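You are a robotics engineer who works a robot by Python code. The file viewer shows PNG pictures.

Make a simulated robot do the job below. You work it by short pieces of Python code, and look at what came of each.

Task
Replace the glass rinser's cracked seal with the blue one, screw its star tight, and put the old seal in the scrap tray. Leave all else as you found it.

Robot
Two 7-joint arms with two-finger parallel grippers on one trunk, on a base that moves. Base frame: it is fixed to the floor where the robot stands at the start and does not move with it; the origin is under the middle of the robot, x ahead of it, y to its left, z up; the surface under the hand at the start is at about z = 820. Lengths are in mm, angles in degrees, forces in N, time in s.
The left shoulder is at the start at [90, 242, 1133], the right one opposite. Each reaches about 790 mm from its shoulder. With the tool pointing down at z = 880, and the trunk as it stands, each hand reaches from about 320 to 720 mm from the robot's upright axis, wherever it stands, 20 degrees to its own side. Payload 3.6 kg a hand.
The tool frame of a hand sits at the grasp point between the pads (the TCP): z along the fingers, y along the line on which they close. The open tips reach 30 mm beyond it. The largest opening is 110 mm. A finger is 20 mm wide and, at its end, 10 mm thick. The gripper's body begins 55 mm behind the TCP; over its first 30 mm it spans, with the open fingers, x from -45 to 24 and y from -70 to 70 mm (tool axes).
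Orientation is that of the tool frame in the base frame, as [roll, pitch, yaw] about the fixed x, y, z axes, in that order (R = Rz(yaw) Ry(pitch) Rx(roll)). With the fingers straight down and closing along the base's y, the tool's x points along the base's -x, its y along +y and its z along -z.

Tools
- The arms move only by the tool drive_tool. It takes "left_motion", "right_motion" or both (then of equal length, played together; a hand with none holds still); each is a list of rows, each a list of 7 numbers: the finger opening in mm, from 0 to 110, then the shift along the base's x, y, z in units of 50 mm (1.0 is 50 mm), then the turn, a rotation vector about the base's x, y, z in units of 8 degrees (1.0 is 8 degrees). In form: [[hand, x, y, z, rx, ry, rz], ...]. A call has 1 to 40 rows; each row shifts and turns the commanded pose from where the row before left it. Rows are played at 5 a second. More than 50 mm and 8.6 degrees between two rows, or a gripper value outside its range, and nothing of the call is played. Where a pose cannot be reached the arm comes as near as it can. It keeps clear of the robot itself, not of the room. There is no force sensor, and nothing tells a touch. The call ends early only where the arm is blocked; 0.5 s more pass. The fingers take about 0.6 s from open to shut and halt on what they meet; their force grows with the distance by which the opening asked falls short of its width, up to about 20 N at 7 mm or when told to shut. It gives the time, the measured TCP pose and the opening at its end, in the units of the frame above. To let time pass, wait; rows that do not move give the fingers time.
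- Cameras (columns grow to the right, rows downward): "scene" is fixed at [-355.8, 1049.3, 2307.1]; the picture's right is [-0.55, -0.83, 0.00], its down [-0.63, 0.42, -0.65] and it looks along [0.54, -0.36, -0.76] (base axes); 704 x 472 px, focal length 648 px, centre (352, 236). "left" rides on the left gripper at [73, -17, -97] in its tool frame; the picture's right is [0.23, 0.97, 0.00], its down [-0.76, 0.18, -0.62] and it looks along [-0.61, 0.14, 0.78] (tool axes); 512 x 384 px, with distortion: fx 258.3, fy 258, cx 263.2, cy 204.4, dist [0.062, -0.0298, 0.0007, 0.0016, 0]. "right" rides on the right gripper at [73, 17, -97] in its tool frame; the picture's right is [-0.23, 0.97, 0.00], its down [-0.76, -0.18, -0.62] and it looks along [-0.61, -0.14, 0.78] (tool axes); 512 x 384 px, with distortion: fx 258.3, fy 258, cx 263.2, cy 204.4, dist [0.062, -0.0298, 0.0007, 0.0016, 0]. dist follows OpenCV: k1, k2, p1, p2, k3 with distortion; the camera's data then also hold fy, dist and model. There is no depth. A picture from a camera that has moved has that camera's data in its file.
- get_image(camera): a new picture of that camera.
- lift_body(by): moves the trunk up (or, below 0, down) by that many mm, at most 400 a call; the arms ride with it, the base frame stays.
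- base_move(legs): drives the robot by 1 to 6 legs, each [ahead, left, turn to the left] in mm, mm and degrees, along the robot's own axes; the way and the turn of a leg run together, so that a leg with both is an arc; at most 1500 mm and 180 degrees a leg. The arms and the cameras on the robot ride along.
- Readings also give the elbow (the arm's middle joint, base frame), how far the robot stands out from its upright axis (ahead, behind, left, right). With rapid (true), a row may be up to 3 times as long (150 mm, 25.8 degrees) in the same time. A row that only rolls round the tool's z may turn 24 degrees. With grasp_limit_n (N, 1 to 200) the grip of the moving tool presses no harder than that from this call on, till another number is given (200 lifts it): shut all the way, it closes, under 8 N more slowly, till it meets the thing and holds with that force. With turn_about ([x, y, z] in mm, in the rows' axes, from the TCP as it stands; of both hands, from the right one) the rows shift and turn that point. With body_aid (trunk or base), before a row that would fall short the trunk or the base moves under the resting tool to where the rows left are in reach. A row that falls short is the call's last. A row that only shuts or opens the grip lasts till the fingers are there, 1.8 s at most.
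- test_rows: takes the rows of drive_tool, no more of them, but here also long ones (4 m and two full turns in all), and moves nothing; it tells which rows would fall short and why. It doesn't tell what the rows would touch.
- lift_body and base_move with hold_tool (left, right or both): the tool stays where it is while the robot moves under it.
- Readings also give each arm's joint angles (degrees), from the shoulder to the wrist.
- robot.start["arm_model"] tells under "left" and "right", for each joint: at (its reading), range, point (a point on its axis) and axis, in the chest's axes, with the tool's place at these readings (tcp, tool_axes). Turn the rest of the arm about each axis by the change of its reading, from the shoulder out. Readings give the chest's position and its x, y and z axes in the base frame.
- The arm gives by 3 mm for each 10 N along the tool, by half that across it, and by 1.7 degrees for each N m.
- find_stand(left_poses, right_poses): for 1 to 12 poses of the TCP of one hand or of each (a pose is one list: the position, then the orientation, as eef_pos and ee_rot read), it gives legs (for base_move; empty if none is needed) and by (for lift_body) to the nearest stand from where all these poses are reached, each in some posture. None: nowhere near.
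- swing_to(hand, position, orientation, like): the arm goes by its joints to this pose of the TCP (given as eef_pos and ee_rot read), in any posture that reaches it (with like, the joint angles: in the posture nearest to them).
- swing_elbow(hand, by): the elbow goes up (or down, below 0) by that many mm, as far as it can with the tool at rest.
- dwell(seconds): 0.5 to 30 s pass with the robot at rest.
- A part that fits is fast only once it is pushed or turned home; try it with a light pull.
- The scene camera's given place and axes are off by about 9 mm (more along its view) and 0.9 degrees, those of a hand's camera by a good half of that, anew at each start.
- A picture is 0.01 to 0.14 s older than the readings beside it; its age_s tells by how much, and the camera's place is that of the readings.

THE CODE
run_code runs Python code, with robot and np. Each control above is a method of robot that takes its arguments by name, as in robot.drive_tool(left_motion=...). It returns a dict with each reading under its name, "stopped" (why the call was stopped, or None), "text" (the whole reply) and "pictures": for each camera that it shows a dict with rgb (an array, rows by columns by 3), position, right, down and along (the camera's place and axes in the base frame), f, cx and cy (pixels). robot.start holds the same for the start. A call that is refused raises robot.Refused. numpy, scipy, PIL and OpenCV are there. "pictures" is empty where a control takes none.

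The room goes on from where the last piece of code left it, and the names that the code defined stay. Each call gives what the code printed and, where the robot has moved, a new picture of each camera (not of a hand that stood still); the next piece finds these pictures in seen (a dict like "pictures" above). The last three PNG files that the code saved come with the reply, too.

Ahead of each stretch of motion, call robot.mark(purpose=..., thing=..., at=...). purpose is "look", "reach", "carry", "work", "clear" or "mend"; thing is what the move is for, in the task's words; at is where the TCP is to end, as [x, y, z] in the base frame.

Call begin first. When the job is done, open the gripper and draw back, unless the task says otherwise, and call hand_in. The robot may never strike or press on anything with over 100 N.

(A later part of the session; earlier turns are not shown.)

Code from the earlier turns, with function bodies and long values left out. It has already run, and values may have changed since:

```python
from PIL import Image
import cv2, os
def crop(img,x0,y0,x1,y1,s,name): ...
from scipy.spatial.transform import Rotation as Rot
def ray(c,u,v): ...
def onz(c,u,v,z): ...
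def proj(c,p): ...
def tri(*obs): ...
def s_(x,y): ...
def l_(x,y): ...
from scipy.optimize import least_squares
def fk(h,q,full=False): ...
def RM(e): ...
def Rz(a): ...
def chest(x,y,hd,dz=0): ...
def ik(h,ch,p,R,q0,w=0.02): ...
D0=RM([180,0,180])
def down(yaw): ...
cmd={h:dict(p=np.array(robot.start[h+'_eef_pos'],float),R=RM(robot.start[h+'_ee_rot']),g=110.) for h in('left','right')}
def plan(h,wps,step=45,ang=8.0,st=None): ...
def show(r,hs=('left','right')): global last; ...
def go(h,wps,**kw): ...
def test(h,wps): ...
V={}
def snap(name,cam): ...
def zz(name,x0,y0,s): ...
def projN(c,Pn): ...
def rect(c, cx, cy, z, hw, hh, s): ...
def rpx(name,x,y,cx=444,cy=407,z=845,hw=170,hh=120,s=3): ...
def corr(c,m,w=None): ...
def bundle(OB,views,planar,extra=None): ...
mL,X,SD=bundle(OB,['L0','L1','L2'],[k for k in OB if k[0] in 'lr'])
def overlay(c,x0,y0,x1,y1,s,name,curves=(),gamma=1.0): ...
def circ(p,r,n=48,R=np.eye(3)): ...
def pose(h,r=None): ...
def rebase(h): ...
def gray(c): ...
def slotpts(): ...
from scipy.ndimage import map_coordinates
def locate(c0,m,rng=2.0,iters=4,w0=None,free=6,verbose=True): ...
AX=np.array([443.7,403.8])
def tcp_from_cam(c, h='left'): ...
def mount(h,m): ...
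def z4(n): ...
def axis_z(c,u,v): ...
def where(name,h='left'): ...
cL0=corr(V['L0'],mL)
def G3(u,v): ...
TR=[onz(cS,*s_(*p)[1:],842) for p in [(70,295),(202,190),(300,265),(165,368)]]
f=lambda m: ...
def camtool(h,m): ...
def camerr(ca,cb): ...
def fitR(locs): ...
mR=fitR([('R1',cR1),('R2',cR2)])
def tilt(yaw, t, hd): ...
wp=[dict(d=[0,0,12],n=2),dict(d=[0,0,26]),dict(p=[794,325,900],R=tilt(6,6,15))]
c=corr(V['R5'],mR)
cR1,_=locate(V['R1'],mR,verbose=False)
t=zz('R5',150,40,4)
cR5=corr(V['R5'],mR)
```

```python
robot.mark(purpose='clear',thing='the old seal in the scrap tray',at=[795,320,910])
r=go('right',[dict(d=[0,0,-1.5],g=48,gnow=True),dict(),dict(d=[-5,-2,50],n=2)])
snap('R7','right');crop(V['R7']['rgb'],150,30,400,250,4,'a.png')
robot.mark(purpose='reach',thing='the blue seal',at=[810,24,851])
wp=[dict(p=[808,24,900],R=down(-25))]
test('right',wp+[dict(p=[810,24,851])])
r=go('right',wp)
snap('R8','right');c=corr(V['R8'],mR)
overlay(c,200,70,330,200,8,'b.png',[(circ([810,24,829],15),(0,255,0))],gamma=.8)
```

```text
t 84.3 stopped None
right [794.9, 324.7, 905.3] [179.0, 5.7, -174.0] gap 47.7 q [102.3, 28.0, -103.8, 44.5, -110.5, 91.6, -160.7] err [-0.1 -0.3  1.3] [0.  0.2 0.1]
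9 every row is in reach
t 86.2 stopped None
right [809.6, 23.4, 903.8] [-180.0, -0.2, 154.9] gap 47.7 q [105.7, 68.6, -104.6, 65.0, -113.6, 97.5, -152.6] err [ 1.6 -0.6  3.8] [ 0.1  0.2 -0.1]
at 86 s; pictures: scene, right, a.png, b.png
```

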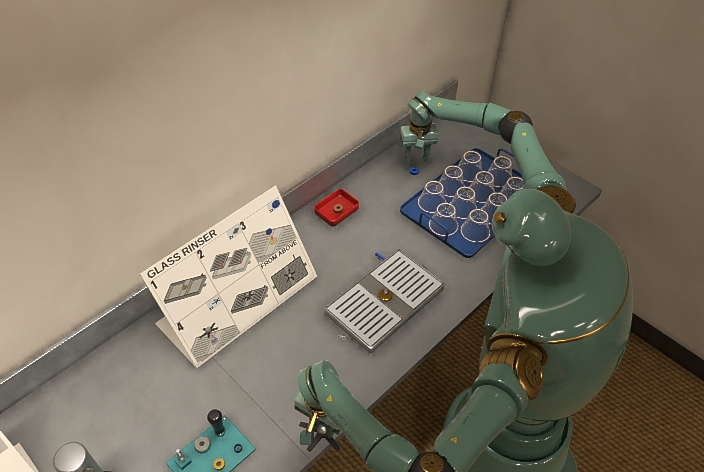

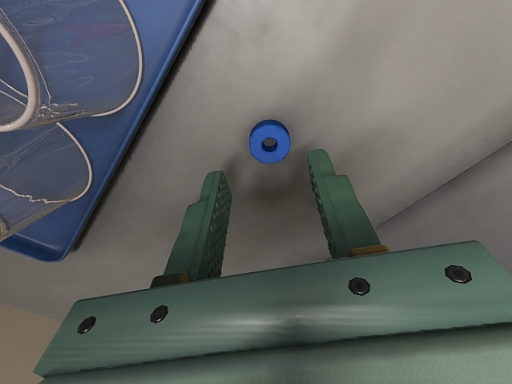

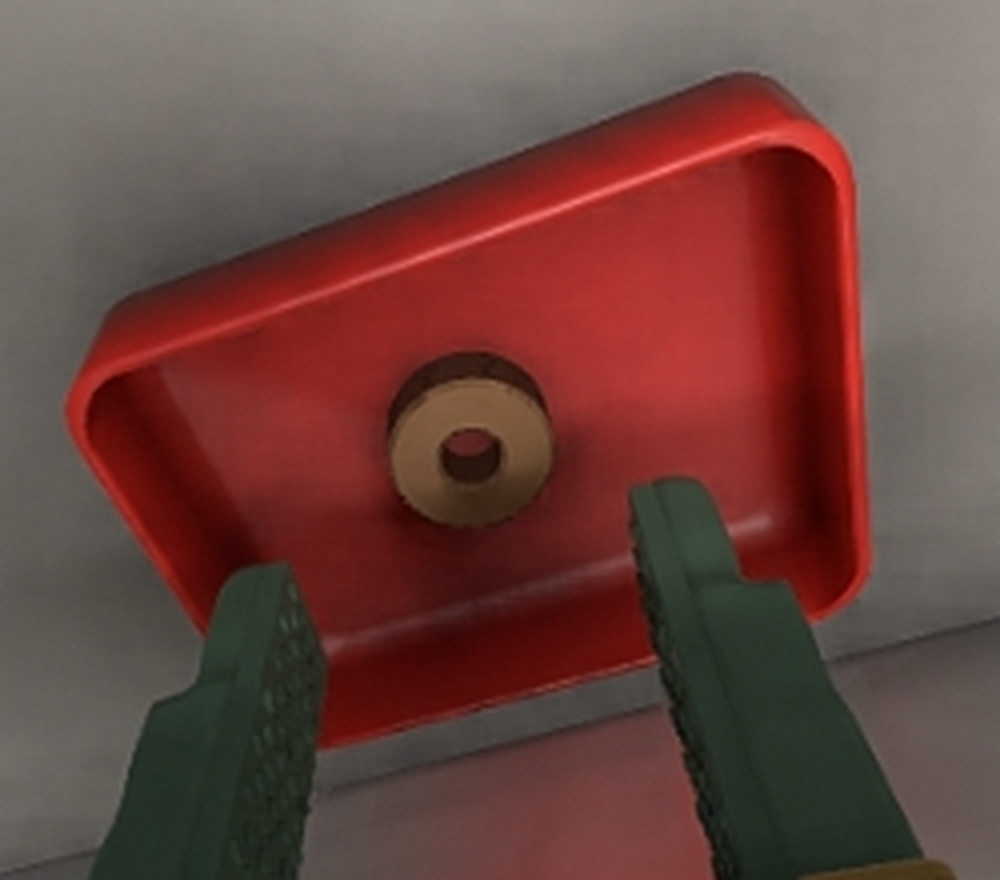

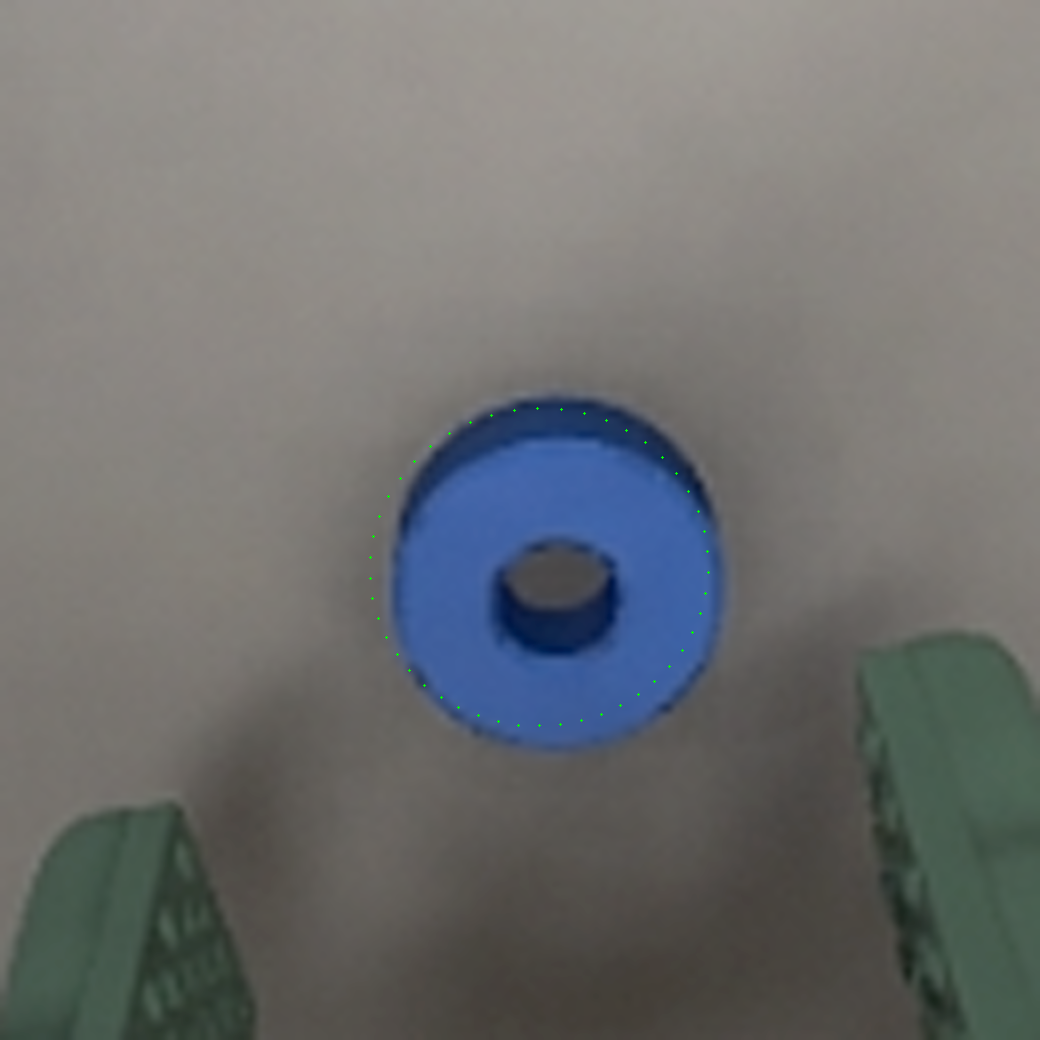

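```python
def edgefit(c,ctr,r0,chan,sign,arc=(0,360),rr=1.5,z=None,fix=None,it=3):
    """fit a level circle at height ctr[2] on the strongest radial edge"""
    img=chan(c['rgb'].astype(float));x=np.array([ctr[0],ctr[1],r0],float);z=ctr[2]
    for k in range(it):
        pts=[]
        for a in np.radians(np.arange(arc[0],arc[1],5)):
            ts=x[2]+np.arange(-rr,rr+.01,.05);P_=np.stack([x[0]+ts*np.cos(a),x[1]+ts*np.sin(a),ts*0+z],1);uv=projN(c,P_)
            v=map_coordinates(img,[uv[:,1],uv[:,0]],order=3);d=sign*np.gradient(v);i=d.argmax()
            if 2<i<len(ts)-3: pts.append(P_[i,:2])
        pts=np.array(pts);s=least_squares(lambda y:np.linalg.norm(pts-y[:2],axis=1)-y[2],x,loss='cauchy',f_scale=0.15);x=s.x
    return x,np.median(abs(s.fun)).round(2),len(pts)
np.set_printoptions(precision=2)
cR2,_=locate(V['R2'],mR,verbose=False);cR4,_=locate(V['R4'],mR,verbose=False)
blue=lambda im:im[...,2]-0.5*im[...,0]
c8=corr(V['R8'],mR)
print('blue top',edgefit(c8,[813,24.5,829],14.6,blue,-1),'hole',edgefit(c8,[813,24.5,829],5.6,lambda im:im[...,2],1))
print('old top R2',edgefit(cR2,[*AX,862],14.8,lambda im:im[...,0]-im[...,2],-1,arc=(-60,130)),'hole',edgefit(cR2,[*AX,862],5.8,lambda im:im[...,0]-im[...,2],1,arc=(120,320)))
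c7=corr(V['R7'],mR);p7=onz(c7,150+471/4-.5,30+453/4-.5,832);print('old in tray',p7,edgefit(c7,p7,14.8,lambda im:im[...,1],-1),edgefit(c7,p7,5.6,lambda im:im[...,1],1))
ct=camtool('right',mR);ct['rgb']=V['R5']['rgb']
for z in(22,23,24): 
    p=onz(ct,150+468/4-.5,40+565/4-.5,z);print(z,edgefit(ct,p,14.8,lambda im:im[...,0]-im[...,2]*0,-1),edgefit(ct,p,5.8,lambda im:im[...,1],1))
print(tcp_from_cam(c8,'right')[0])
```

```text
blue top (array([812.84,  24.05,  14.62]), np.float64(0.14), 72) hole (array([812.75,  23.9 ,   5.72]), np.float64(0.11), 72)
old top R2 (array([443.23, 403.6 ,  15.15]), np.float64(0.18), 35) hole (array([444.04, 404.25,   6.16]), np.float64(0.15), 40)
old in tray [803.4  329.29 832.  ] (array([804.04, 329.12,  14.73]), np.float64(0.15), 69) (array([804.05, 329.2 ,   5.66]), np.float64(0.1), 72)
22 (array([ 2.22,  0.01, 13.61]), np.float64(0.31), 70) (array([1.09, 0.14, 5.63]), np.float64(0.1), 57)
23 (array([ 1.37, -0.18, 13.84]), np.float64(0.26), 70) (array([0.44, 0.  , 5.68]), np.float64(0.1), 57)
24 (array([ 0.93, -0.24, 13.82]), np.float64(0.32), 70) (array([-0.2 , -0.12,  5.72]), np.float64(0.1), 57)
[810.41  23.07 902.4 ]
at 86 s; pictures: none, as the robot has not moved
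```

```python
def rectz(c,p,hw=20,s=12):
    return rect(c,p[0],p[1],p[2],hw,hw,s)
def ring(im,rs,s=12):
    im=(255*(im/255.)**.7).astype(np.uint8).copy();h=im.shape[0]/2
    for r_ in rs:
        for a in np.radians(np.arange(0,360,6)): cv2.circle(im,(int(round(h+r_*s*np.cos(a))),int(round(h+r_*s*np.sin(a)))),1,(0,255,0),-1)
    return im
ims=[ring(rectz(cR2,[443.7,403.8,862]),(15,5.75)),ring(rectz(cR4,[444.0,404.2,862.4]),(15,5.75)),ring(rectz(c7,[804.05,329.2,832]),(15,5.75)),ring(rectz(c8,[812.8,24,829]),(15,5.75))]
Image.fromarray(np.vstack([np.hstack(ims[:2]),np.hstack(ims[2:])])).save('a.png')
```

```text
at 86 s; pictures: a.png
```

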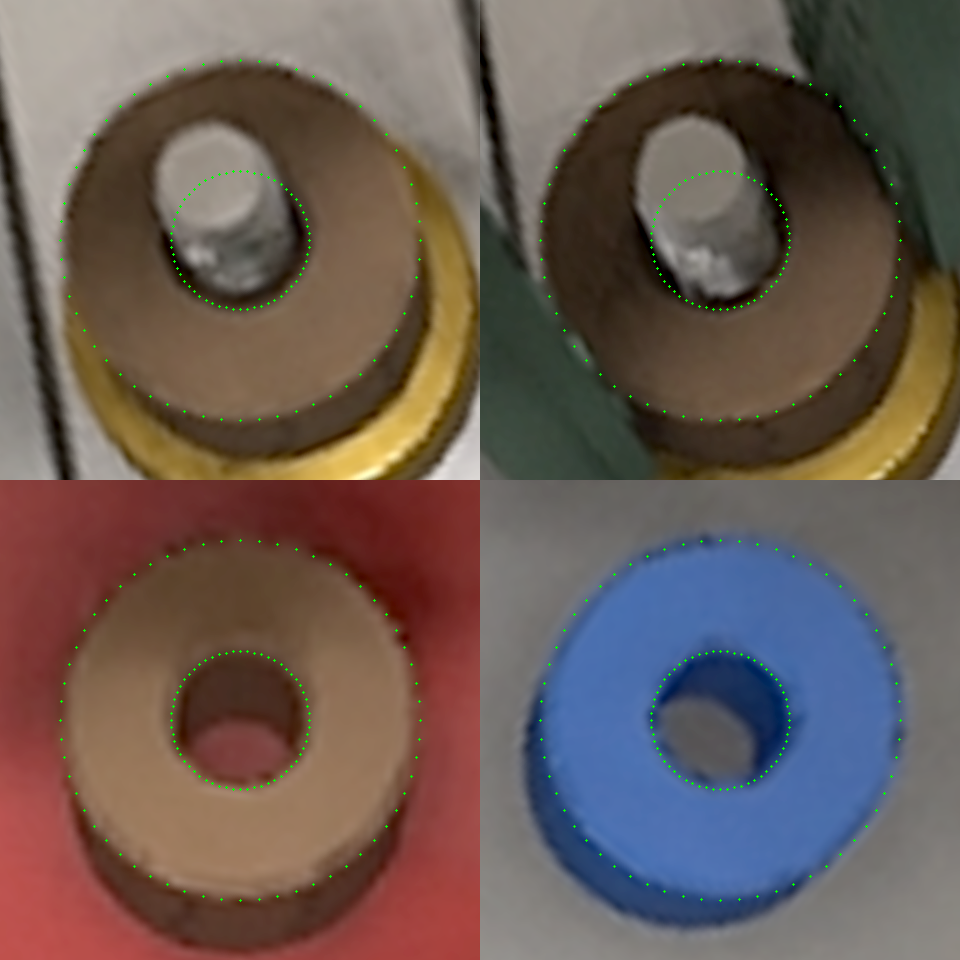

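```python
r=go('right',[dict(d=[3,0.8,-40],n=1),dict(d=[0,0,-10.5],n=2)])
snap('R9','right');ct=camtool('right',mR);ct['rgb']=V['R9']['rgb']
for z in(22,24,26):
    p=onz(ct,267.5,180,z);print(z,edgefit(ct,p,14.8,blue,-1,rr=2.5),edgefit(ct,p,5.8,lambda im:im[...,2],1,rr=2.5))
overlay(ct,205,115,325,235,8,'a.png',[(circ([0,0,23],15),(0,255,0)),(circ([0,0,23],5.75),(0,255,0))],gamma=.8)
```

```text
t 87.3 stopped None
right [812.8, 24.4, 851.9] [-179.9, 0.0, 155.0] gap 47.7 q [97.7, 66.2, -103.3, 61.2, -109.4, 89.2, -150.7] err [ 1.8 -0.4  2.4] [-0.09  0.04  0.  ]
22 (array([ 0.17, -0.04, 14.86]), np.float64(0.11), 72) (array([ 0.38, -0.07,  5.65]), np.float64(0.1), 72)
24 (array([-1.14, -0.32, 15.11]), np.float64(0.11), 72) (array([-0.93, -0.35,  5.75]), np.float64(0.1), 72)
26 (array([-2.45, -0.58, 15.35]), np.float64(0.12), 72) (array([-2.24, -0.61,  5.84]), np.float64(0.1), 72)
at 87 s; pictures: scene, right, a.png
```

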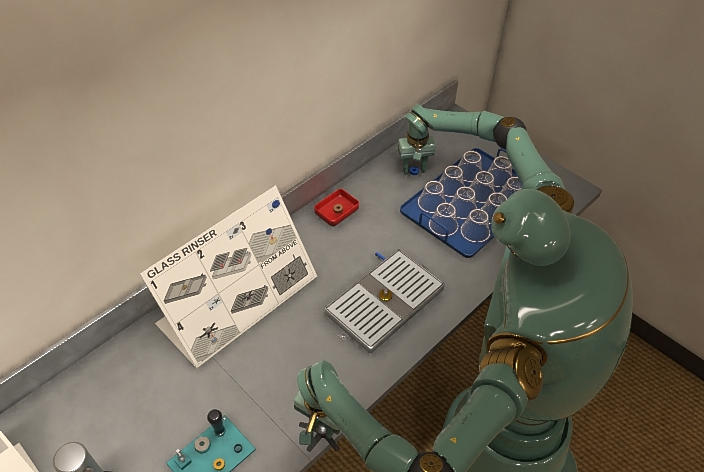

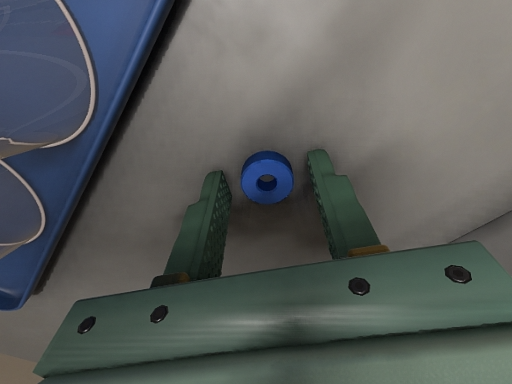

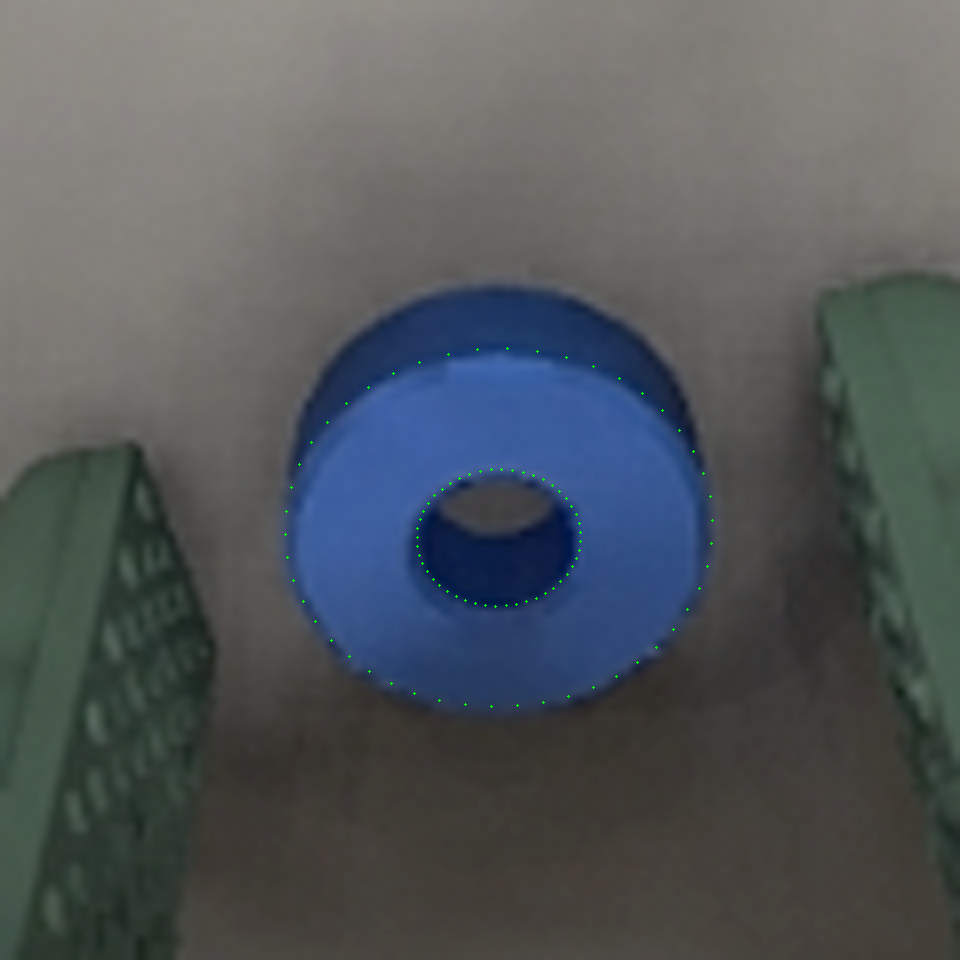

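```python
r=go('right',[dict(g=0,gnow=True),dict()])
snap('R10','right')
assert 26<r['right_finger_gap']<31
robot.mark(purpose='carry',thing='the blue seal, onto the stud',at=[443.7,403.8,886])
wp=[dict(d=[0,0,15]),dict(d=[0,8,40]),dict(p=[775,95,950],R=down(-20)),dict(p=[500,345,948],R=down(12)),dict(p=[455,392,930],R=down(15)),dict(p=[442.9,403.3,912],R=down(15))]
test('right',wp)
r=go('right',wp)
c,p,R=where('R11','right')
def held(name):
    ct=camtool('right',mR);ct['rgb']=V[name]['rgb']
    for z in(22,23,24):
        p=onz(ct,267.5,182,z);print(z,edgefit(ct,p,14.8,blue,-1,rr=2),edgefit(ct,p,5.8,lambda im:im[...,2],1,rr=2))
held('R10');held('R11')
overlay(c,205,105,325,225,8,'a.png',[(circ(p+R@[0,0,23],15),(0,255,0)),(circ(p+R@[0,0,23],5.75),(0,255,0)),(circ([*AX,872],4.3,24),(255,0,0)),(circ([*AX,844.2],19),(0,255,255))],gamma=.8)
```

```text
t 88.0 stopped None
right [812.3, 24.9, 852.0] [-179.8, 0.0, 155.0] gap 28.6 q [97.7, 66.2, -103.3, 61.4, -109.5, 89.2, -150.5] err [1.3 0.1 2.5] [-0.18  0.08  0.  ]
16 every row is in reach
t 92.2 stopped None
right [444.7, 404.1, 913.8] [-180.0, 0.2, -164.7] gap 28.6 q [101.5, 22.0, -96.6, 107.1, -122.9, 100.9, -105.0] err [1.8 0.8 1.8] [ 0.05 -0.19  0.3 ]
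R11 seen tcp [443.85 403.94 911.94] tip [443.92 404.07 887.94] cmd [442.9 403.3 912. ]
22 (array([ 0.23,  0.03, 14.88]), np.float64(0.1), 72) (array([0.48, 0.03, 5.63]), np.float64(0.1), 72)
23 (array([-0.43, -0.1 , 15.01]), np.float64(0.1), 72) (array([-0.17, -0.11,  5.68]), np.float64(0.09), 72)
24 (array([-1.08, -0.24, 15.13]), np.float64(0.1), 72) (array([-0.83, -0.24,  5.72]), np.float64(0.1), 72)
22 (array([-0.29,  0.14, 15.41]), np.float64(0.15), 62) (array([-1.21, -0.21,  5.86]), np.float64(0.16), 67)
23 (array([-0.96, -0.02, 15.53]), np.float64(0.15), 62) (array([-1.88, -0.35,  5.91]), np.float64(0.19), 67)
24 (array([-0.58, -0.86, 14.68]), np.float64(0.33), 57) (array([-2.55, -0.48,  5.96]), np.float64(0.19), 67)
at 92 s; pictures: scene, right, a.png
```

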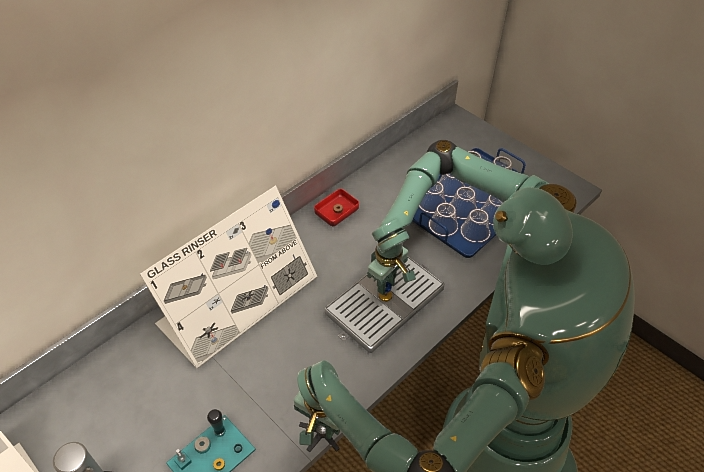

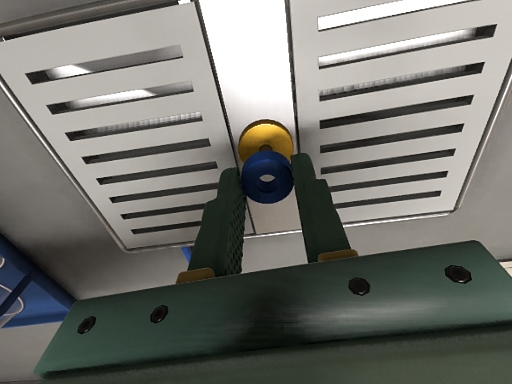

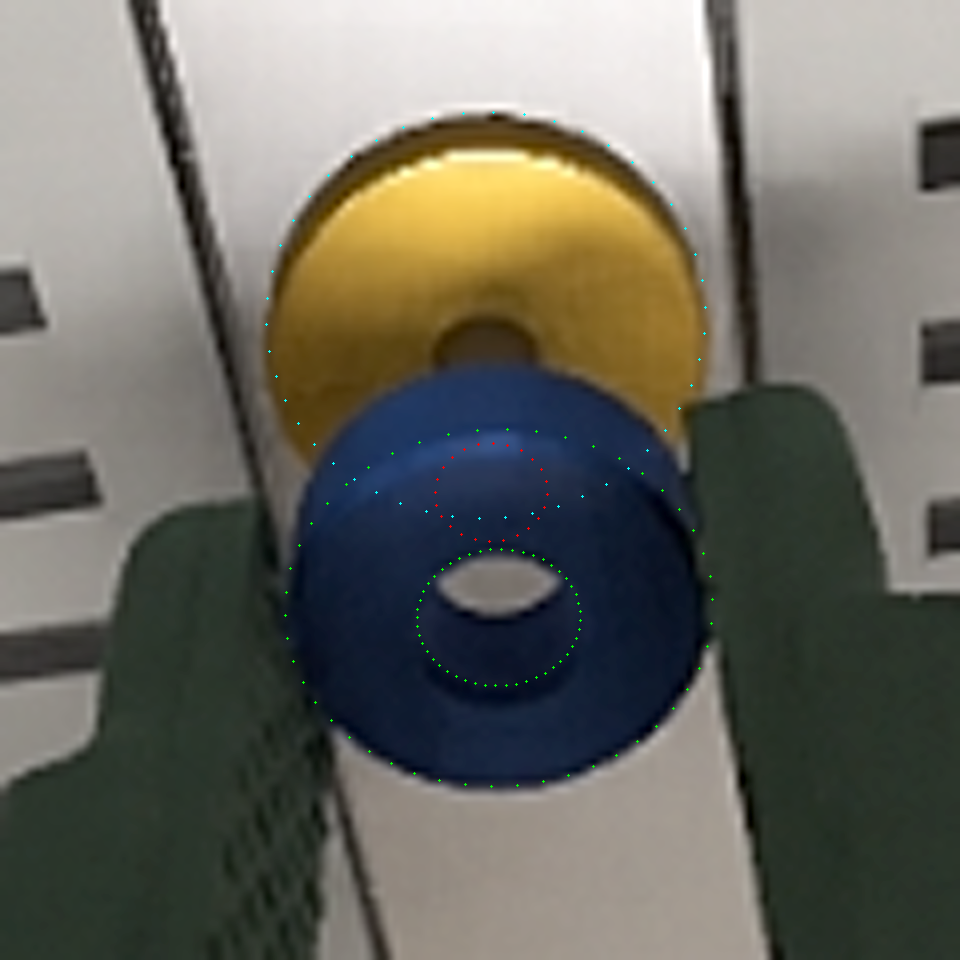

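```python
r=go('right',[dict(d=[-0.4,-0.3,-7.5],n=2)])
c,p,R=where('R12','right');ctr=p+R@[-0.3,-0.1,31];print('seal foot',ctr)
if np.linalg.norm(ctr[:2]-AX)<0.7:
    r=go('right',[dict(d=[0,0,-7],n=3)])
    c,p,R=where('R13','right');ctr=p+R@[-0.3,-0.1,31];print('seal foot',ctr)
overlay(c,205,105,325,225,8,'a.png',[(circ(p+R@[0,0,23],15),(0,255,0)),(circ([*AX,872],4.3,24),(255,0,0)),(circ([*AX,844.2],19),(0,255,255))],gamma=.7)
```

```text
t 93.0 stopped None
right [444.2, 403.0, 907.2] [-180.0, 0.2, -164.8] gap 28.6 q [100.8, 22.0, -97.0, 107.2, -123.5, 100.2, -104.5] err [1.7 0.  2.7] [ 0.05 -0.19  0.2 ]
R12 seen tcp [443.32 403.07 905.33] tip [443.39 403.2  881.34] cmd [442.5 403.  904.5]
seal foot [443.73 403.22 874.34]
t 94.0 stopped None
right [443.8, 403.3, 900.9] [-180.0, 0.2, -164.8] gap 28.6 q [100.1, 21.9, -97.5, 106.8, -124.0, 99.6, -104.3] err [1.3 0.3 3.4] [ 0.05 -0.19  0.2 ]
R13 seen tcp [443.79 403.33 898.16] tip [443.84 403.45 874.16] cmd [442.5 403.  897.5]
seal foot [444.17 403.46 867.16]
at 94 s; pictures: scene, right, a.png
```

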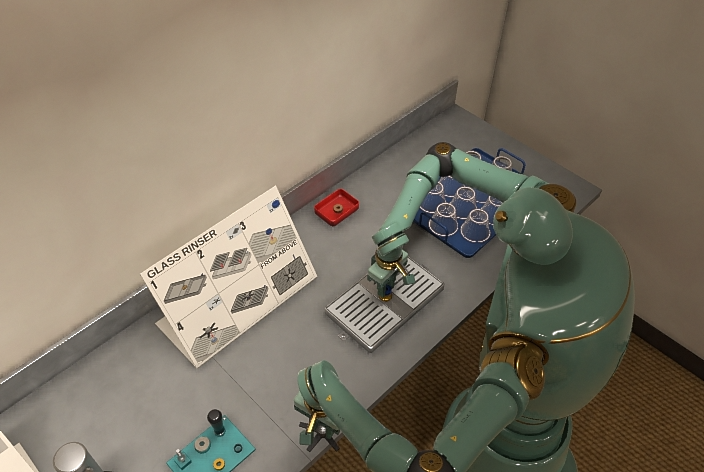

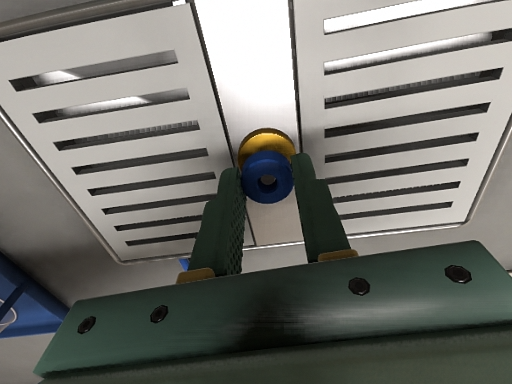

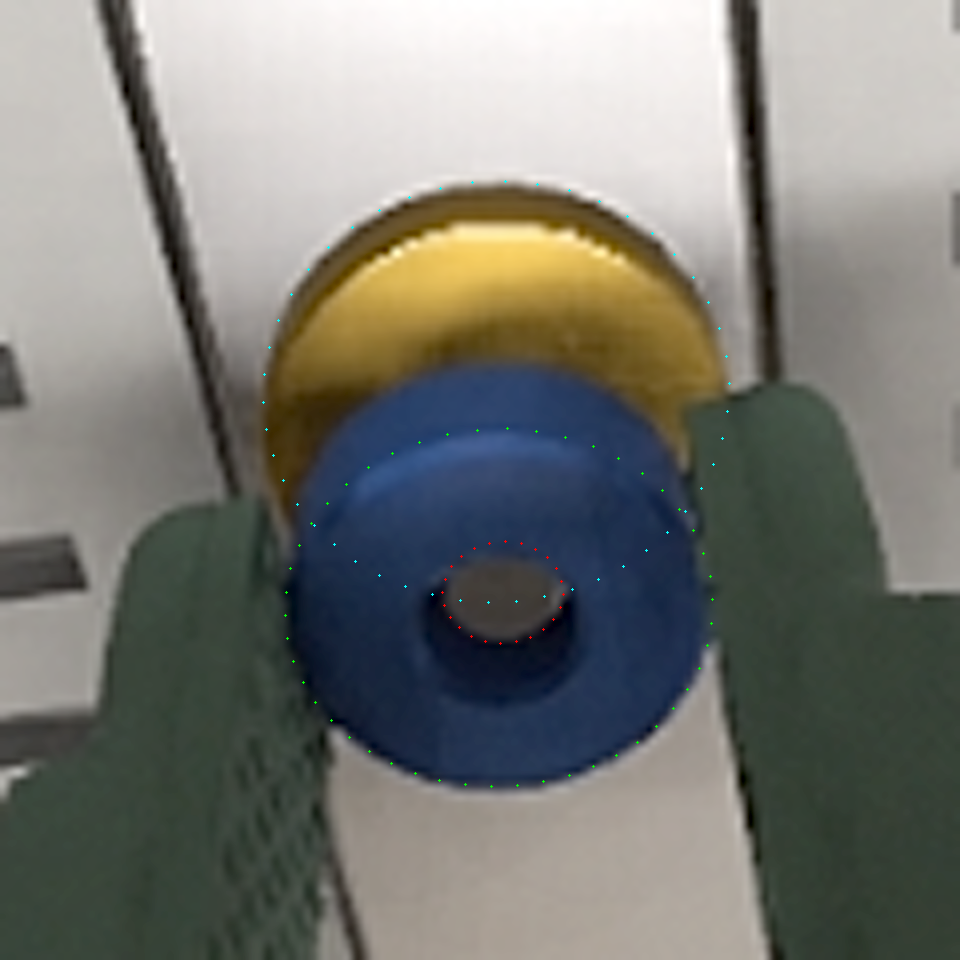

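```python
r=go('right',[dict(d=[-0.2,0.2,-13.8],n=4)])
c,p,R=where('R14','right');ctr=p+R@[-0.3,-0.1,31];print('seal foot',ctr)
overlay(c,205,115,325,235,8,'a.png',[(circ([*AX,862.3],15),(0,255,0)),(circ([*AX,872],4.3,24),(255,0,0)),(circ([*AX,844.2],19),(0,255,255))],gamma=.7)
```

```text
t 95.1 stopped None
right [444.2, 402.4, 887.2] [179.9, 0.3, -164.8] gap 28.6 q [98.7, 21.9, -98.3, 106.7, -125.1, 98.2, -103.5] err [ 1.9 -0.8  3.5] [ 0.17 -0.26  0.2 ]
R14 seen tcp [443.38 402.89 884.81] tip [443.45 403.04 860.81] cmd [442.3 403.2 883.7]
seal foot [443.79 403.07 853.81]
at 95 s; pictures: scene, right, a.png
```

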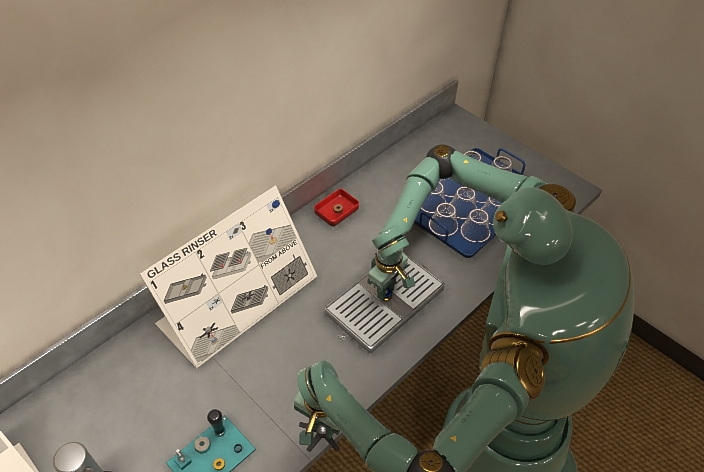

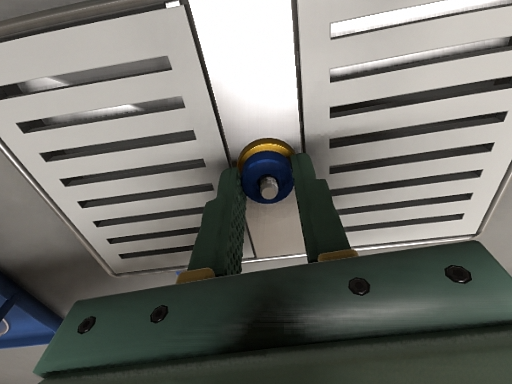

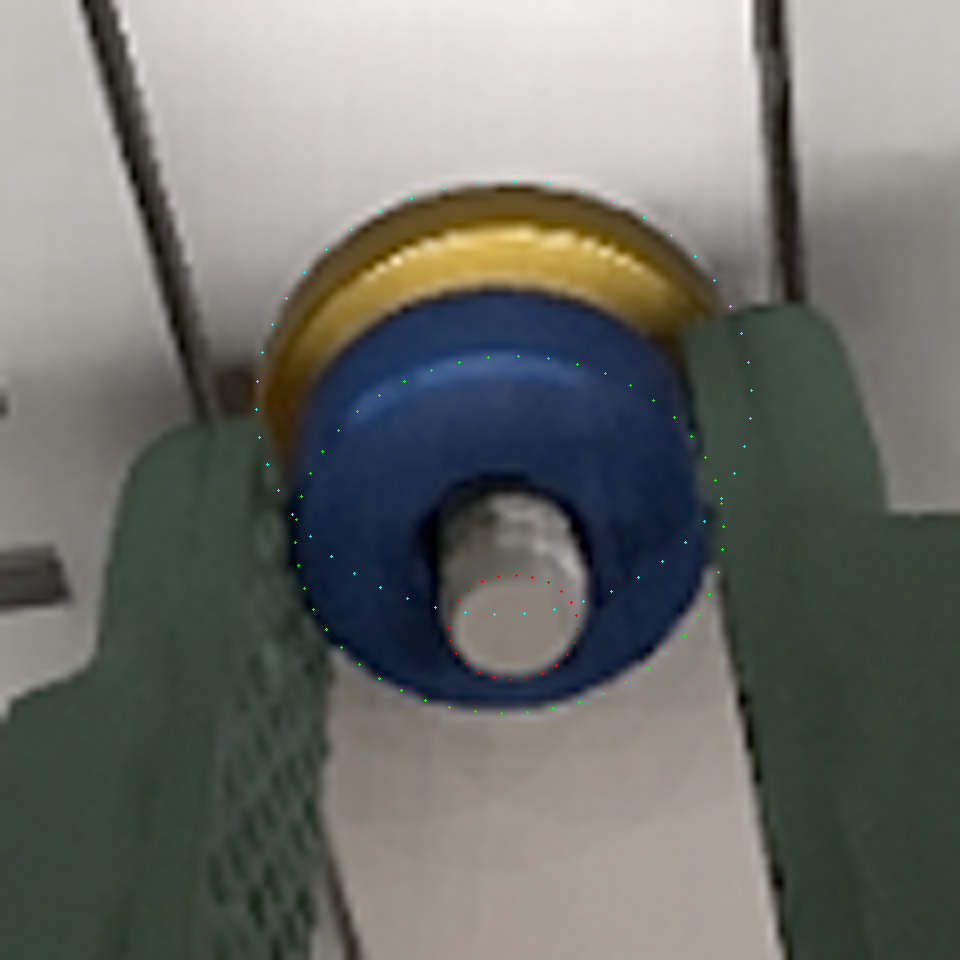

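```python
snap('L24','left')
ctL=camtool('left',mL)
def startool(name,th0=None):
    # fit arms' centre lines in the tool frame from dark-arm edges
    c=dict(ctL);c['rgb']=V[name]['rgb'];return c
ims=[]
for n in('L7','L19','L23','L24'):
    c=startool(n);im=rect(c,0,0,35,62,62,4.2);ims.append((255*(im/255.)**.6).astype(np.uint8))
Image.fromarray(np.vstack([np.hstack(ims[:2]),np.hstack(ims[2:])])).save('a.png')
for yaw in(60,80,100,120):
    test('left',[dict(p=[400,440,950],spin=yaw+65),dict(p=[*AX,926]),dict(p=[*AX,912]),dict(spin=-330)]) if False else None
    rows,_=plan('left',[dict(p=[400,440,950],spin=yaw+65,ang=60,step=200),dict(p=[*AX,926],step=200),dict(p=[*AX,912]),dict(spin=-330,ang=30)])
    print(yaw,len(rows),robot.test_rows(left_motion=rows)['text'])
for pp,yaw in[([500,165,1010],35),([460,160,1000],40),([520,175,1000],40)]:
    c=camtool('right',mR);Rt=down(yaw);cc=dict(c);cc.update(position=np.array(pp)+Rt@c['position'],right=Rt@c['right'],down=Rt@c['down'],along=Rt@c['along'])
    print(pp,yaw,projN(cc,[*AX,865]));test('right',[dict(d=[0,0,50]),dict(p=pp,R=Rt)])
```

```text
60 16 left hand would fall short: row 3, 4, 5, 6, 7, 8, 9, 10, 11, 12, 13, 14, 15, 16 (row 3: joint 1, 2 at its end (1 is at the shoulder); short by 107.0 mm and 33.0 degrees; the last pose is in reach with the trunk moved by -200.0 mm; with body_aid the robot looks for a place from which the rows are in reach)
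80 16 left hand would fall short: row 3, 4, 5, 6, 7, 8, 9, 10, 11, 12, 13, 14, 15, 16 (row 3: joint 1, 2 at its end (1 is at the shoulder); short by 107.0 mm and 38.0 degrees; the last pose is in reach with the trunk moved by -200.0 mm; with body_aid the robot looks for a place from which the rows are in reach)
100 16 left hand would fall short: row 3, 4, 5, 6, 7, 8, 9, 10, 11, 12, 13, 14, 15, 16 (row 3: joint 1, 2 at its end (1 is at the shoulder); short by 106.0 mm and 43.0 degrees; the last pose is in reach with the trunk moved by -200.0 mm; with body_aid the robot looks for a place from which the rows are in reach)
120 17 left hand would fall short: row 3, 4, 5, 6, 7, 8, 9, 10, 11, 12, 13, 14, 15, 16, 17 (row 3: joint 1, 2 at its end (1 is at the shoulder); short by 7.0 mm and 3.0 degrees; the last pose is in reach with the trunk moved by -200.0 mm; with body_aid the robot looks for a place from which the rows are in reach)
[500, 165, 1010] 35 [[510.96 142.35]]
8 every row is in reach
[460, 160, 1000] 40 [[469.31 196.25]]
8 right hand would fall short: row 8 (row 8: joint 4 at its end (1 is at the shoulder); short by 23.0 mm and 2.0 degrees; the last pose is in reach with the trunk moved by 50.0 mm; with body_aid the robot looks for a place from which the rows are in reach)
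[520, 175, 1000] 40 [[515.27 145.68]]
8 every row is in reach
at 95 s; pictures: scene, a.png
```

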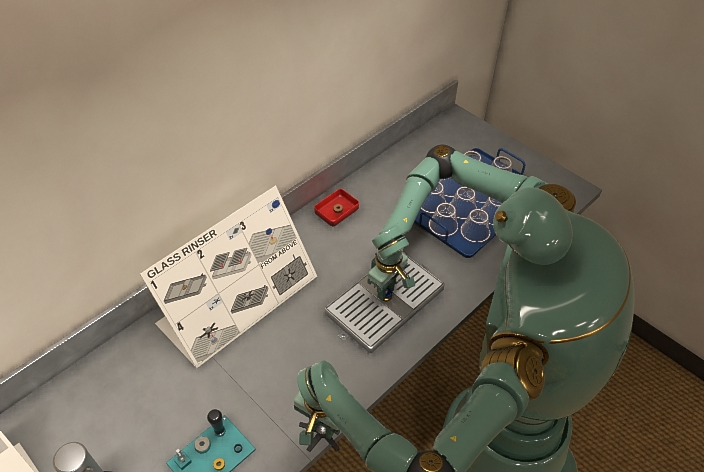

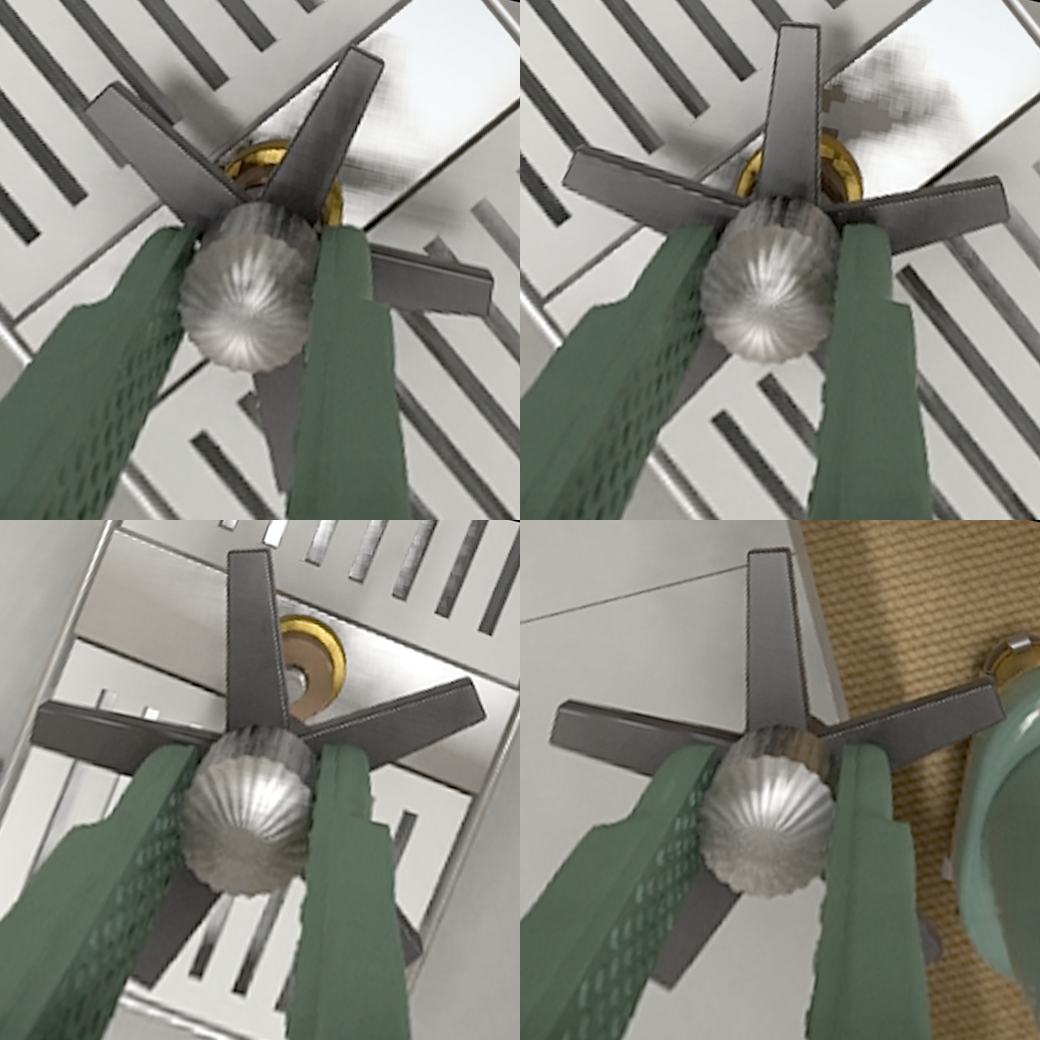

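```python
def both(wl,wr,**kw):
    a,sa=plan('left',wl);b,sb=plan('right',wr)
    while len(a)<len(b): a.append([a[-1][0],0,0,0,0,0,0])
    while len(b)<len(a): b.append([b[-1][0],0,0,0,0,0,0])
    print(robot.test_rows(left_motion=a,right_motion=b)['text'])
    r=robot.drive_tool(left_motion=a,right_motion=b,**kw);cmd['left']=sa;cmd['right']=sb;show(r);return r
robot.mark(purpose='clear',thing='the blue seal on its seat',at=[443,403,1010])
r=go('right',[dict(g=48,gnow=True),dict(),dict(d=[0,0,30],n=2)])
c,p,R=where('R15','right')
overlay(c,205,95,305,195,10,'a.png',[(circ([*AX,872],4.3,24),(255,0,0)),(circ([*AX,862],15),(0,255,0)),(circ([*AX,853.5],15),(255,0,255))],gamma=.8)
r=both([dict(spin=230,ang=23)],[dict(d=[0,0,100],n=5)])
```

```text
t 96.5 stopped None
right [443.3, 402.4, 916.4] [-179.9, 0.0, -164.9] gap 48.1 q [102.1, 21.9, -96.7, 107.2, -122.1, 100.8, -104.8] err [ 1.  -0.8  2.7] [-0.1  -0.03  0.1 ]
R15 seen tcp [442.6  403.32 914.72] tip [442.61 403.37 890.72] cmd [442.3 403.2 913.7]
every row is in reach
t 99.1 stopped None
left [176.6, 769.6, 959.8] [-179.6, 0.0, -15.0] gap 28.5 q [-16.0, 137.8, -0.6, 111.1, 141.5, -56.1, 162.5] err [-0.1 -0.3  0.2] [ 0.39 -0.1   0.  ]
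right [443.5, 403.6, 1016.6] [-179.8, 0.0, -165.0] gap 48.1 q [113.2, 22.0, -91.1, 105.9, -113.7, 110.0, -110.6] err [1.2 0.4 2.9] [-0.19 -0.05  0.  ]
at 99 s; pictures: scene, right, left, a.png
```

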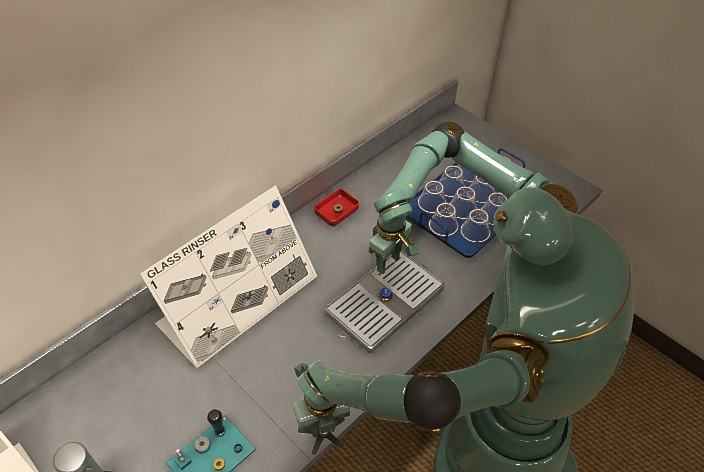

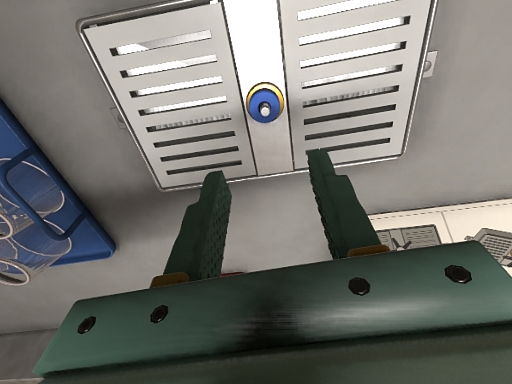

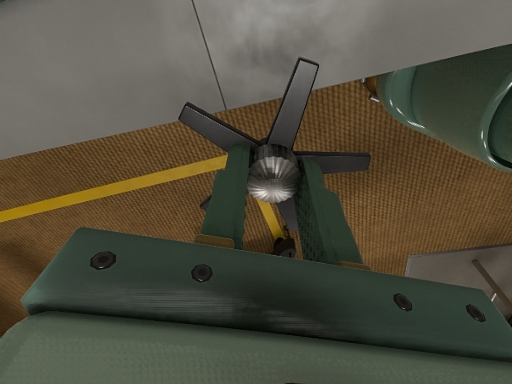

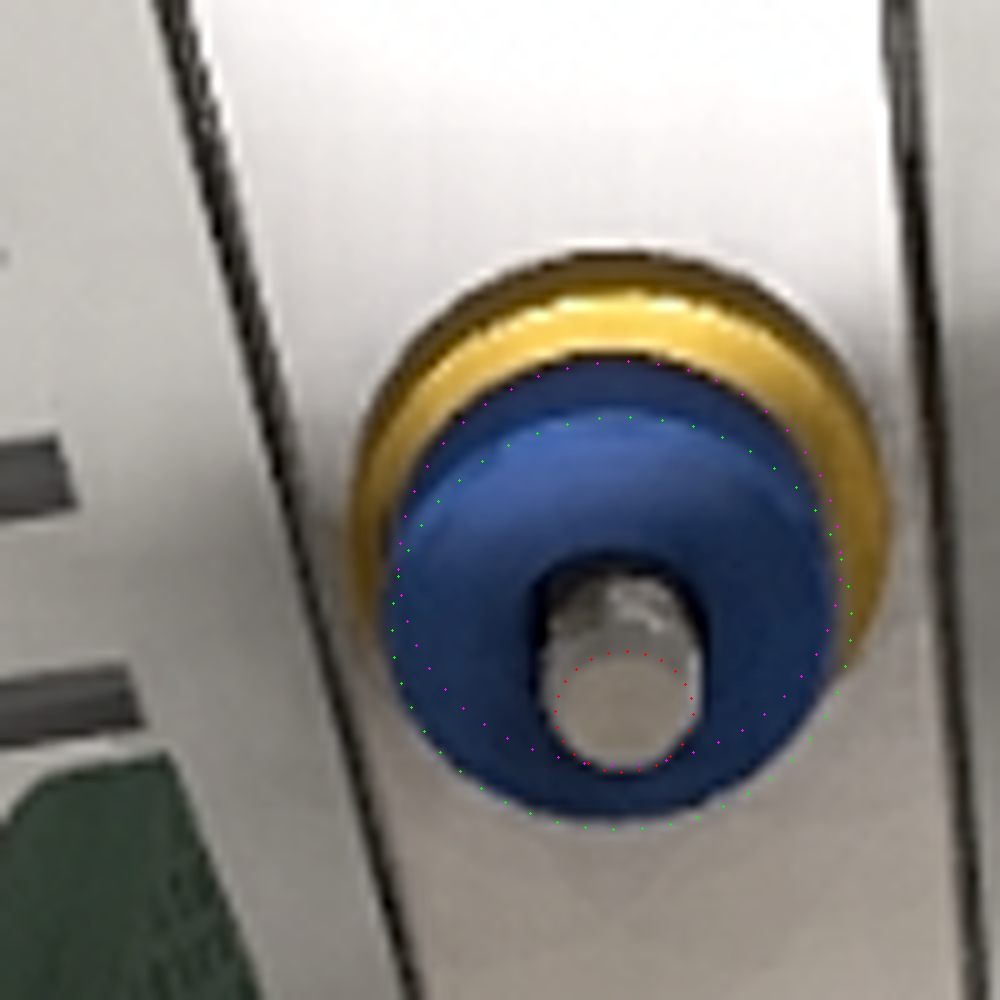

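```python
robot.mark(purpose='carry',thing="the rinser's star, back onto the stud",at=[443.7,403.8,916])
th=-36.2
pl=np.array([176.6,769.6]);b0=np.array([55.0,183.5]);h0=36.3
rel=Rz(-h0)[:2,:2]@(pl-b0);b1=AX-Rz(h0+th)[:2,:2]@rel
v=Rz(-th/2)[:2,:2]@(Rz(-h0)[:2,:2]@(b1-b0))/np.sinc(np.radians(th/2)/np.pi);print(b1,v)
r=robot.base_move(legs=[[float(v[0]),float(v[1]),th]]);last=r
print(r['text'])
for h in('left','right'):
    p,R=pose(h,r);yaw=np.degrees(np.arctan2(*(R@D0.T)[1::-1,0]));cmd[h]['p']=p;cmd[h]['R']=down(yaw);print(h,yaw)
snap('L25','left');c,w=locate(V['L25'],mL);p,R=tcp_from_cam(c);print(p,p+R@[0,0,45],Rot.from_matrix(R).as_euler('xyz',degrees=True))
overlay(c,190,60,350,220,6,'a.png',[(circ([*AX,872],4.3,24),(255,0,0)),(circ([*AX,862],15),(0,255,0)),(circ([*AX,844.2],19),(0,255,255))],gamma=.8)
```

```text
[-0.58  2.66] [-111.12 -157.03]
time_s: 101.7
left_eef_pos: [442.2, 409.8, 958.8]
left_ee_rot: [-179.9, 0.2, -50.7]
left_finger_gap: 28.5
left_joint angles: [-16.3, 137.7, -0.4, 110.8, 141.6, -56.2, 162.2]
left_elbow: [217.2, 453.0, 1331.2]
right_eef_pos: [445.3, -41.6, 1017.3]
right_ee_rot: [-179.8, -0.1, 159.5]
right_finger_gap: 48.1
right_joint angles: [113.2, 22.0, -91.1, 105.9, -113.7, 110.0, -110.6]
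right_elbow: [389.1, -326.1, 1202.6]
trunk travel left (down, up): [-254.0, 509.0]
robot x, y, heading: [0.5, 1.3, 0.6]
stands out: [529.0, 272.0, 525.0, 385.0]
chest position: [72.6, 2.2, 1140.5]
chest axes: [[0.9812, 0.0122, -0.1926], [-0.0125, 0.9999, -0.0005], [0.1926, 0.0029, 0.9813]]
left 129.3
right -20.499999999999996
n 176 med 0.07 w [0.94, -1.08, 0.28, 0.23, 0.22, 0.07]
[441.6  409.98 959.53] [441.44 410.45 914.53] [-179.77    0.6   -50.73]
at 102 s; pictures: scene, right, left, a.png
```

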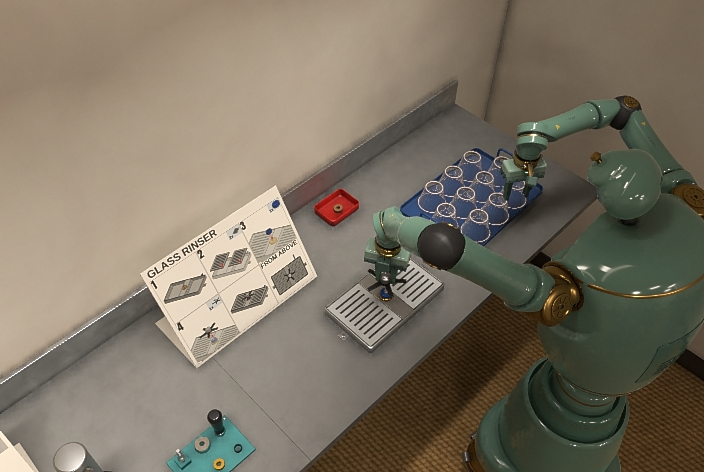

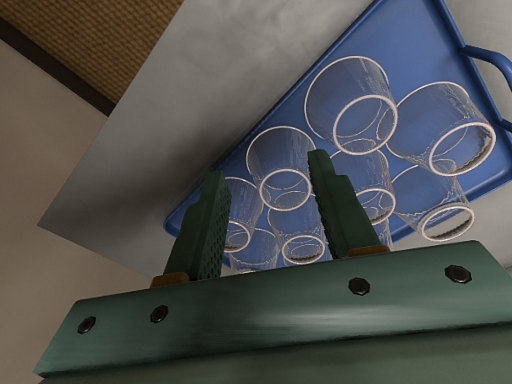

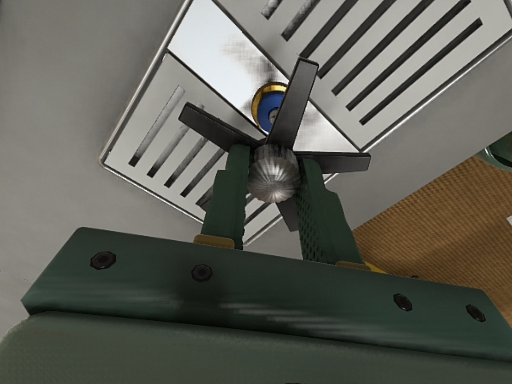

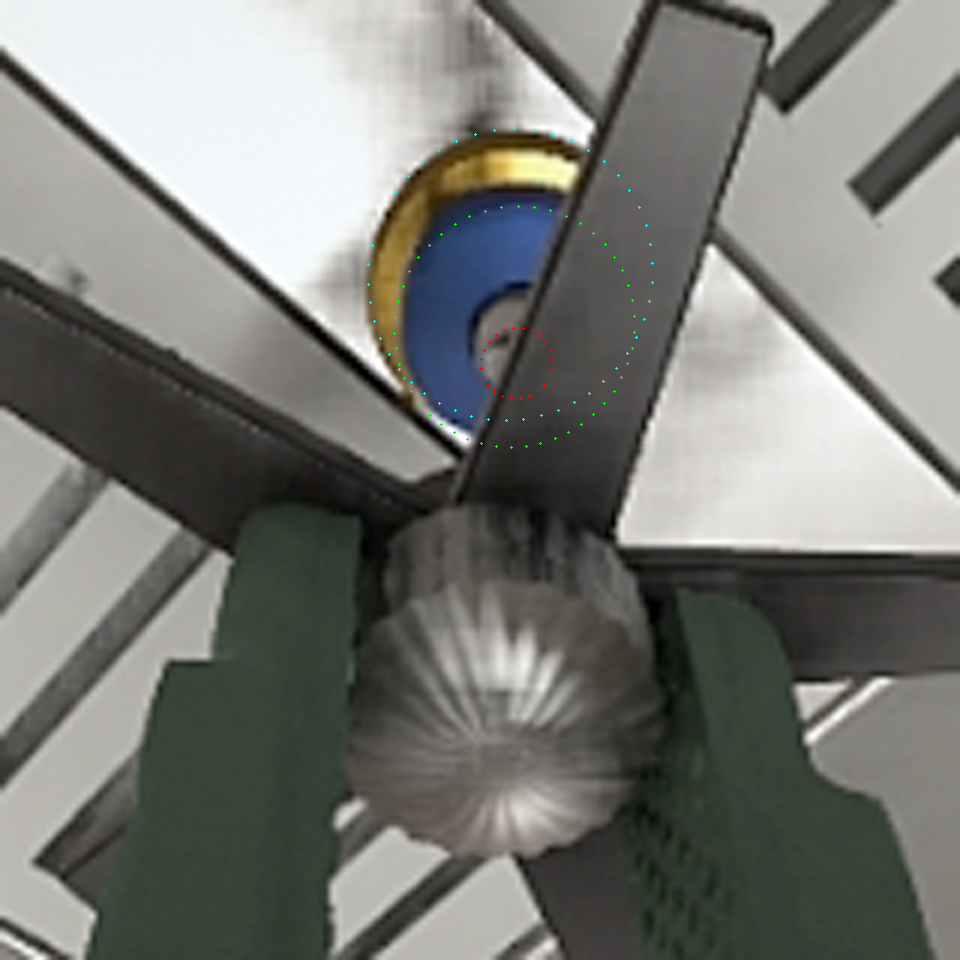

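```python
SO=np.array([-0.35,0,24])
s0=p+R@SO;cmd['left']['p']=p.copy()
d=np.r_[AX-s0[:2],0];print(d)
r=go('left',[dict(d=d+[0,0,-25],n=2),dict(d=[0,0,-12.5],n=2)])
c,p,R=where('L26');print('star axis',p+R@SO)
```

```text
[ 2.41 -6.7   0.  ]
t 102.8 stopped None
left [444.2, 403.7, 921.8] [-179.8, 0.2, -50.7] gap 28.5 q [-23.3, 138.4, 1.0, 110.8, 136.7, -49.3, 163.5] err [ 0.19  0.42 -0.23] [ 0.28 -0.03 -0.  ]
L26 seen tcp [444.25 402.08 922.15] tip [444.16 402.34 898.15] cmd [444.01 403.28 922.03]
star axis [443.94 402.61 898.15]
at 103 s; pictures: scene, left
```

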